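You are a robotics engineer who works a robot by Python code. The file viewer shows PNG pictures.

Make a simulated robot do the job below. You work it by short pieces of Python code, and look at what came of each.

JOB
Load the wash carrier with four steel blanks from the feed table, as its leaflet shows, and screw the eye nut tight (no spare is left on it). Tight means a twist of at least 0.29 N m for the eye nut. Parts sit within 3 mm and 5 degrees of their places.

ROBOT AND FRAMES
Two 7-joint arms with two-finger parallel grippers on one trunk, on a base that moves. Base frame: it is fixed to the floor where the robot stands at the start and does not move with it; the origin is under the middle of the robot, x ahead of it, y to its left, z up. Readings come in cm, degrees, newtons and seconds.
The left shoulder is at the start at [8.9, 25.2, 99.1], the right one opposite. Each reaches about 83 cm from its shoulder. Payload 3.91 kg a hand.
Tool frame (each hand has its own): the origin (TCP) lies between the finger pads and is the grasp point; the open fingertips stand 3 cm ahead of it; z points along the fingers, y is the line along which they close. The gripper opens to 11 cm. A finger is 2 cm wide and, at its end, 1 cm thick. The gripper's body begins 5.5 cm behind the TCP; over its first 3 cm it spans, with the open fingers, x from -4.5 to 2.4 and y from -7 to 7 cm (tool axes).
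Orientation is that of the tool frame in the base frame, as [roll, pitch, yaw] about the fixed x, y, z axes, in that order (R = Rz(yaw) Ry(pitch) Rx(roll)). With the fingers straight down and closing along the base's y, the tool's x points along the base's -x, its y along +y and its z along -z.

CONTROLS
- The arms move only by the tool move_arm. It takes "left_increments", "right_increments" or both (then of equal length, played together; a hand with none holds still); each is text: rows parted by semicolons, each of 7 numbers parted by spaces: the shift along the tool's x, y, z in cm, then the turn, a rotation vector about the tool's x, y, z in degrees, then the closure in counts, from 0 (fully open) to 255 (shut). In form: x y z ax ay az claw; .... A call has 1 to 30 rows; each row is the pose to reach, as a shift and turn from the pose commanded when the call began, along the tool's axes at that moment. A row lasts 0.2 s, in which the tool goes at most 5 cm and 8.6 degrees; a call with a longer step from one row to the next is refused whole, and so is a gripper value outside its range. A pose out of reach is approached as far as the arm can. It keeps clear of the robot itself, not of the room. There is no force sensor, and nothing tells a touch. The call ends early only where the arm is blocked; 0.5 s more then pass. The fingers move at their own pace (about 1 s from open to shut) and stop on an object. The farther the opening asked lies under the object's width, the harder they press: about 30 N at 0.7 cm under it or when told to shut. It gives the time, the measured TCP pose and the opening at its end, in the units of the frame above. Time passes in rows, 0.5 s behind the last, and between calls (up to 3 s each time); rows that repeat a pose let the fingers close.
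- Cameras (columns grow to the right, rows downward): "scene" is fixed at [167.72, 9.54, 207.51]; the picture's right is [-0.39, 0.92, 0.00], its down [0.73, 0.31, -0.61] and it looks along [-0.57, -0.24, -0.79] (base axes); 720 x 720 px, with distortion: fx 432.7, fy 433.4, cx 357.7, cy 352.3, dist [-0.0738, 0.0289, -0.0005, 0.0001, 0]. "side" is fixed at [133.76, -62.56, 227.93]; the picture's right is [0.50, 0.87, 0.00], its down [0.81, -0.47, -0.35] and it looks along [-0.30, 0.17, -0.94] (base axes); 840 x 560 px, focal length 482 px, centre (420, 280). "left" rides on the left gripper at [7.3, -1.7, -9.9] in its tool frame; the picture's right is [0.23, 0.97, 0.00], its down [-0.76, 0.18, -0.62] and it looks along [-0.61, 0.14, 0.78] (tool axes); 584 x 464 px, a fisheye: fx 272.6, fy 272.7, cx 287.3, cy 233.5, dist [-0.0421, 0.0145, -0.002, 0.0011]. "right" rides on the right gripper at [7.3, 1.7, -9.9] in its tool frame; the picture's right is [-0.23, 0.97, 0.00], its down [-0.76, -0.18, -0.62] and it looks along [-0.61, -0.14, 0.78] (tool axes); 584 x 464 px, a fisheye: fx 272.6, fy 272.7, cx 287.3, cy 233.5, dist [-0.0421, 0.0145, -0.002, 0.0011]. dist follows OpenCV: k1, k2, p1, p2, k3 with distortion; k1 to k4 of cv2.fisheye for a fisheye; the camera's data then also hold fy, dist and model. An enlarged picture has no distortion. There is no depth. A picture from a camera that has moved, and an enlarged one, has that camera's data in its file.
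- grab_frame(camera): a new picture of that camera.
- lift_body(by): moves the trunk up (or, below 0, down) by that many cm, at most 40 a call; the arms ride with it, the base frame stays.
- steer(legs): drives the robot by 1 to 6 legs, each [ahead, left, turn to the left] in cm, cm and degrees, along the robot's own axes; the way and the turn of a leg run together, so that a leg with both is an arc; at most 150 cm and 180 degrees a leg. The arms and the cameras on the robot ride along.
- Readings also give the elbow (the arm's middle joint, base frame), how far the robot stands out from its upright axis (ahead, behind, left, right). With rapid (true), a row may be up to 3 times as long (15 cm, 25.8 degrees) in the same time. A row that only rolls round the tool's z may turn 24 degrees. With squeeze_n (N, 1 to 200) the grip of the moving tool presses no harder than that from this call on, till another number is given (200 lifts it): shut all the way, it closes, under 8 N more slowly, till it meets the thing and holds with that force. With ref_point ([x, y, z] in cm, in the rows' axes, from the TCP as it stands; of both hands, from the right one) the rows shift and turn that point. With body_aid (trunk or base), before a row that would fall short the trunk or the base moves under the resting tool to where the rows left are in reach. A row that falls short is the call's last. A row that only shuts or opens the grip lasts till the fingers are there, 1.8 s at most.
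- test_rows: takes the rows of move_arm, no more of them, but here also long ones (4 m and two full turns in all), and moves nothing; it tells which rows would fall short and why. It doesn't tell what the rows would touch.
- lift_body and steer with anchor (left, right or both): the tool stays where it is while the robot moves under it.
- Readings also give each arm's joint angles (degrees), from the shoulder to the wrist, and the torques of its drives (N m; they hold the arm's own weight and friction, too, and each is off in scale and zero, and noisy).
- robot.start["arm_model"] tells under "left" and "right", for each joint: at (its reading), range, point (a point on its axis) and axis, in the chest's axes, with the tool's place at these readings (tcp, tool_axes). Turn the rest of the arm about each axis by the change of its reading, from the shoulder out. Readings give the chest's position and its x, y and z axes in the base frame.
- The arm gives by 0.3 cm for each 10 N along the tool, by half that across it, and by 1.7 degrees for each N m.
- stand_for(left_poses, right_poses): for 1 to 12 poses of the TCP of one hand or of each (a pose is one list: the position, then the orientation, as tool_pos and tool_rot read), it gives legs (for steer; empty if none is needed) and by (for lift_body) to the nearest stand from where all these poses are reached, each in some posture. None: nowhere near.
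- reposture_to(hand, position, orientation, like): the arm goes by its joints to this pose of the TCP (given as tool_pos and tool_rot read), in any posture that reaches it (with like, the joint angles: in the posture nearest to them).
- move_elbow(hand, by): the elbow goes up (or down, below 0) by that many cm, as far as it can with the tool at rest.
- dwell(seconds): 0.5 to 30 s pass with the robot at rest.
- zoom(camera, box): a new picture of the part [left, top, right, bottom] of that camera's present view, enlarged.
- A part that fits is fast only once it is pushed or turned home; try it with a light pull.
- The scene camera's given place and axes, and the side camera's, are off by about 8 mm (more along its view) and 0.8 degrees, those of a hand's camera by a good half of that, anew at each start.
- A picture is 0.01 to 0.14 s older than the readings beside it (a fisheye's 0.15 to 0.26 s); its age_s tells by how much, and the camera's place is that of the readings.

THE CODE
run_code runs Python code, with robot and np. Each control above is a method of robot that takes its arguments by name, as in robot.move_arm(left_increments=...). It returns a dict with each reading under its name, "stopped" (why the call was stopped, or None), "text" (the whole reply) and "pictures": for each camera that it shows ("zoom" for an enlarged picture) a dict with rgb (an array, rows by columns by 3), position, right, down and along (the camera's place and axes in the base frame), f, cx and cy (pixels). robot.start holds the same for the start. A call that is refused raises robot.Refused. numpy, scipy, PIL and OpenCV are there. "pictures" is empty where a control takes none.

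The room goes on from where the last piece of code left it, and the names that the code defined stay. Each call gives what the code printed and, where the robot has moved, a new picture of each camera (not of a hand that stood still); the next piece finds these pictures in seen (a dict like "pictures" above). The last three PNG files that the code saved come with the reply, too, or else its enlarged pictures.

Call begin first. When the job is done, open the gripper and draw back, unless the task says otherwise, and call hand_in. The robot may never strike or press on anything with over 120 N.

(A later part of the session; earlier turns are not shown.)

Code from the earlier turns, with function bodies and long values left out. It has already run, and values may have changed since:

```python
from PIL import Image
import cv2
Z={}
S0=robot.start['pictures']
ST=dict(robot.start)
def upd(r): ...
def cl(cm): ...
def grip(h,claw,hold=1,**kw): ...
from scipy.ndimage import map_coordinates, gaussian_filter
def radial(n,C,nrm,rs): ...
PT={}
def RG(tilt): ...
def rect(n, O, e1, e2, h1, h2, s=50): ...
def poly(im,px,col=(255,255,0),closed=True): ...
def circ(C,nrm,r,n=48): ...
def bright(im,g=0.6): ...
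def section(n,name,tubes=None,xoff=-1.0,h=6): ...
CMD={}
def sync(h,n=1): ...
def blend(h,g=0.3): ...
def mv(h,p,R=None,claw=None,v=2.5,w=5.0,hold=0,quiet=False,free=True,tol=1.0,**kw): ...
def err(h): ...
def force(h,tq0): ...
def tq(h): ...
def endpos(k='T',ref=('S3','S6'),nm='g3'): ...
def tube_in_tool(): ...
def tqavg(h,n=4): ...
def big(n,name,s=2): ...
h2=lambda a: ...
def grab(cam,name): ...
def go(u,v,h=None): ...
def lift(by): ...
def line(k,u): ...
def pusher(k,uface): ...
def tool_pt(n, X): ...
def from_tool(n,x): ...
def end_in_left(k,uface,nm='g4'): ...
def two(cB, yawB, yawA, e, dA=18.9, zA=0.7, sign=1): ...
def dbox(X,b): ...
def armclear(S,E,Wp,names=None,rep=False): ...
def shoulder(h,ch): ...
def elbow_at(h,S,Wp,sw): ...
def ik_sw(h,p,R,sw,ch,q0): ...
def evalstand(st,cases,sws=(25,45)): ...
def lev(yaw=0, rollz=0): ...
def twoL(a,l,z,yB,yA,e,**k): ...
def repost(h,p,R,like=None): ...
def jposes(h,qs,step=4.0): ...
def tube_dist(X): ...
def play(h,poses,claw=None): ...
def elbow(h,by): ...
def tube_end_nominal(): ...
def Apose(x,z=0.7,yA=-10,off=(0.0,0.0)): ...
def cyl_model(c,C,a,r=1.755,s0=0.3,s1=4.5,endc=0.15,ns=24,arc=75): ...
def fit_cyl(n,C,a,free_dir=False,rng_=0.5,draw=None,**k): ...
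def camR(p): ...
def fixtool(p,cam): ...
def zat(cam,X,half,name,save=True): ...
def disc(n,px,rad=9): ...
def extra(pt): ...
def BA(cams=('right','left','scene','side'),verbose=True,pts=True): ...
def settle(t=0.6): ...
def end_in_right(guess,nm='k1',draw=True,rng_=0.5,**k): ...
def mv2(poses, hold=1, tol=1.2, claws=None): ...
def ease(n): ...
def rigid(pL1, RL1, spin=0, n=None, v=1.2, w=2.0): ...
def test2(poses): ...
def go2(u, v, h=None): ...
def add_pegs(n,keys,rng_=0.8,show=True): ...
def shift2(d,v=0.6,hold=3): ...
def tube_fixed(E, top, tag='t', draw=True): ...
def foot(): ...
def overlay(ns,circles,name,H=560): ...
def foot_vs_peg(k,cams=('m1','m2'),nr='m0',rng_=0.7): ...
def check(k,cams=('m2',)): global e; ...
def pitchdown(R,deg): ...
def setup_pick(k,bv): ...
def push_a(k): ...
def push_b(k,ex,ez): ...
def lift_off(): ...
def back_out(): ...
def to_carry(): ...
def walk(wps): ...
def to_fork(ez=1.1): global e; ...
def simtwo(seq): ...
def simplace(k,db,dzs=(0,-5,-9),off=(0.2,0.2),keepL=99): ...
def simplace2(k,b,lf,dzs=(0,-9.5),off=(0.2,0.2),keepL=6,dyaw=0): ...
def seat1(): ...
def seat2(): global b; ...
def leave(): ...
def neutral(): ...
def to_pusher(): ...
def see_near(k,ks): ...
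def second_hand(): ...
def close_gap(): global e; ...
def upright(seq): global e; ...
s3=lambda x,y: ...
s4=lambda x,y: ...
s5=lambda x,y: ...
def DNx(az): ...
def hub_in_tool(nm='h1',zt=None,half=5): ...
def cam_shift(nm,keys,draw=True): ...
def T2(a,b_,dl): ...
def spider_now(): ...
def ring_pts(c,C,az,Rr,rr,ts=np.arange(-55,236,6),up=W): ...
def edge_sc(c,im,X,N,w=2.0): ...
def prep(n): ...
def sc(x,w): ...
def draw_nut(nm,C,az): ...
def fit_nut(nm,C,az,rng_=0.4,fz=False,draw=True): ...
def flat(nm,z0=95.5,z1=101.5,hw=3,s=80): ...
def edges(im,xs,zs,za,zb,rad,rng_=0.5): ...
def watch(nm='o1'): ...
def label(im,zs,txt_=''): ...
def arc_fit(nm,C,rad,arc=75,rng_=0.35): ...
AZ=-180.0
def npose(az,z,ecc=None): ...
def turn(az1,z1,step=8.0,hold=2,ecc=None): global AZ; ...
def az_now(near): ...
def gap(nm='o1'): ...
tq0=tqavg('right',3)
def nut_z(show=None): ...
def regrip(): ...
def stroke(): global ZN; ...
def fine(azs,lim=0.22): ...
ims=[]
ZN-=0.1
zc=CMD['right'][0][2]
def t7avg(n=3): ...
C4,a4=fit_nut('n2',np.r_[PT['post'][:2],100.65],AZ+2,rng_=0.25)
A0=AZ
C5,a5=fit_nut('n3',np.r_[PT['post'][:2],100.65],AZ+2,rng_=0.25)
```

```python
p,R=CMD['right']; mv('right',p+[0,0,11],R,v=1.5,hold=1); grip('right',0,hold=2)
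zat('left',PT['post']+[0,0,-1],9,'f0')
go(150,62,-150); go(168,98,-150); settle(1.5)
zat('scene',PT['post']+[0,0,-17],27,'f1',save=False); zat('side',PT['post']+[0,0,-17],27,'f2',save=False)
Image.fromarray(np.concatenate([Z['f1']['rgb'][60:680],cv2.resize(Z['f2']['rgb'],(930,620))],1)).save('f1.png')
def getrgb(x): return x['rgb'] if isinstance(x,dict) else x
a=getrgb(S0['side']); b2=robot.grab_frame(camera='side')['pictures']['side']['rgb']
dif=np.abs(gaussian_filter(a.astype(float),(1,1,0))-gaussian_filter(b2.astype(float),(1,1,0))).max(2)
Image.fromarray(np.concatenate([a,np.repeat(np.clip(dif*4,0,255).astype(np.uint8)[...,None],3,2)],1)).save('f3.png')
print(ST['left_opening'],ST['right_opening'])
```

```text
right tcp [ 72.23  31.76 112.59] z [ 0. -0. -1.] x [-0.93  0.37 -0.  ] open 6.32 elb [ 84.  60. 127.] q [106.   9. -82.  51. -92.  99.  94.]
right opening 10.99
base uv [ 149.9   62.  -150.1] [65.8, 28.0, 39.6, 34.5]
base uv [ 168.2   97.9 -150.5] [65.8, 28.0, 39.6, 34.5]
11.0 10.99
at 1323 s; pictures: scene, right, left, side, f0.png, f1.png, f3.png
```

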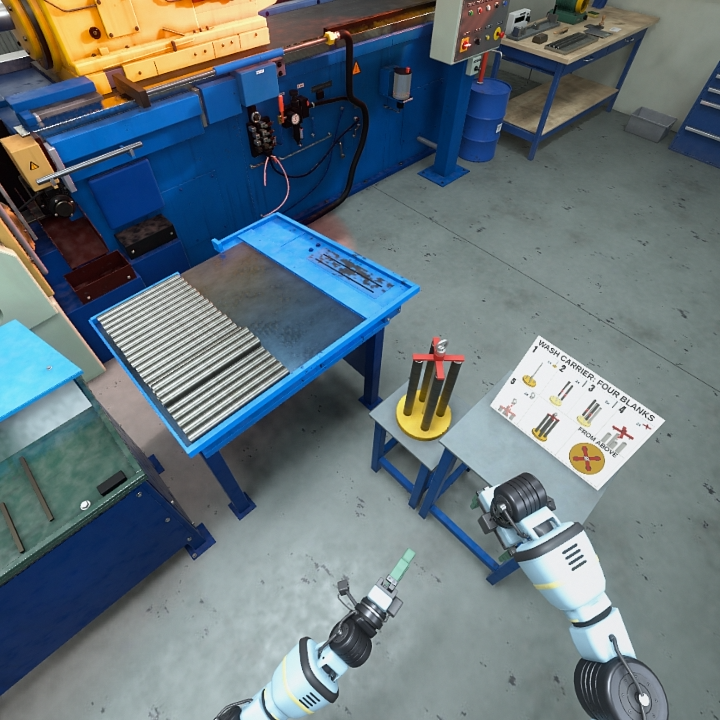

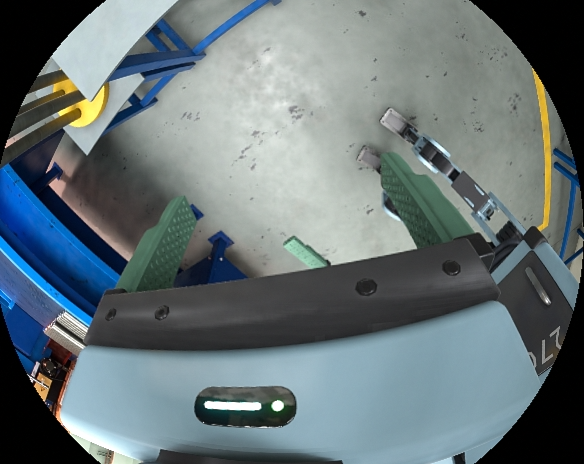

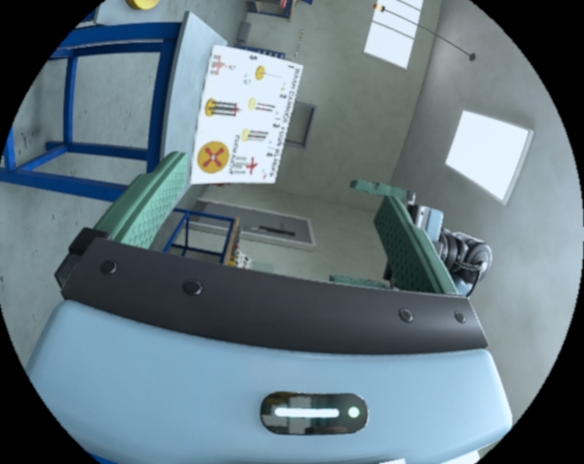

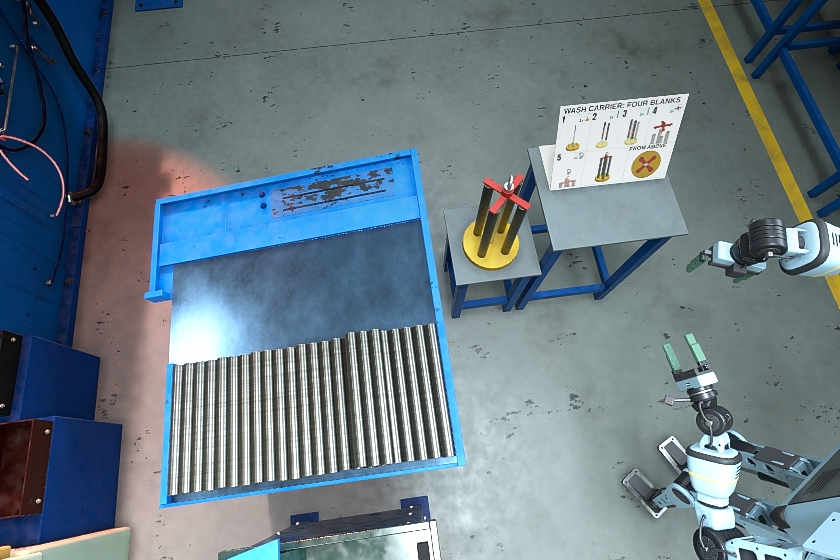

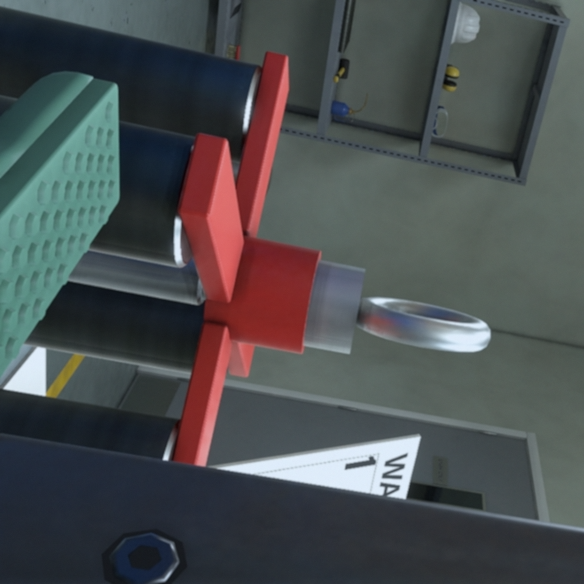

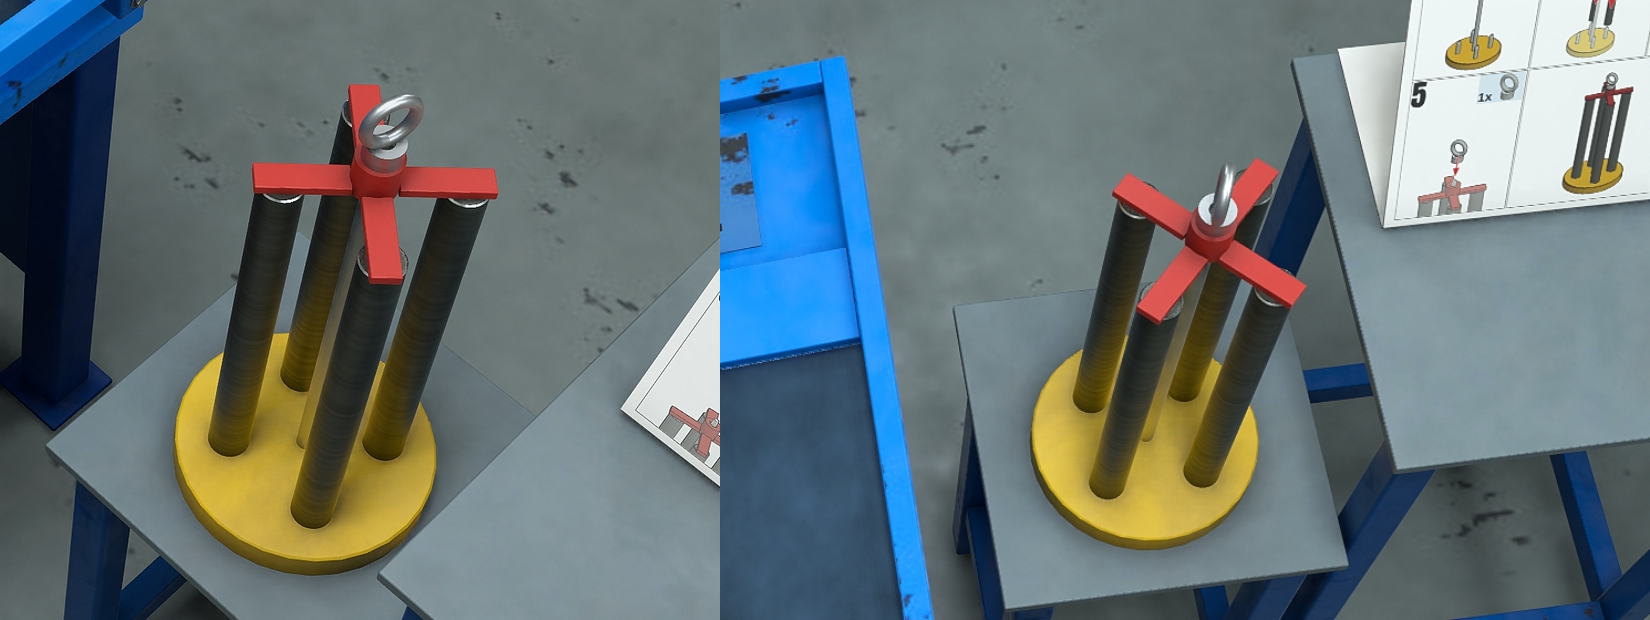

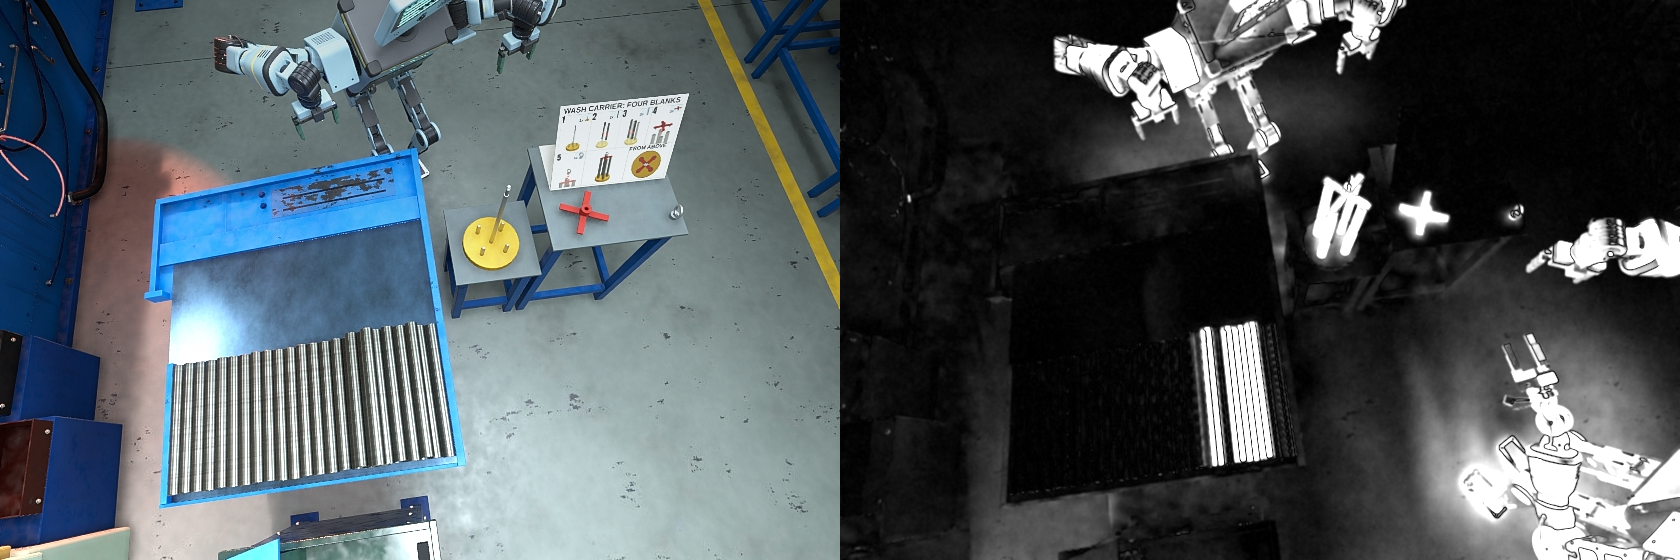

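Request:
hand_in()

```text
Handed in.
```

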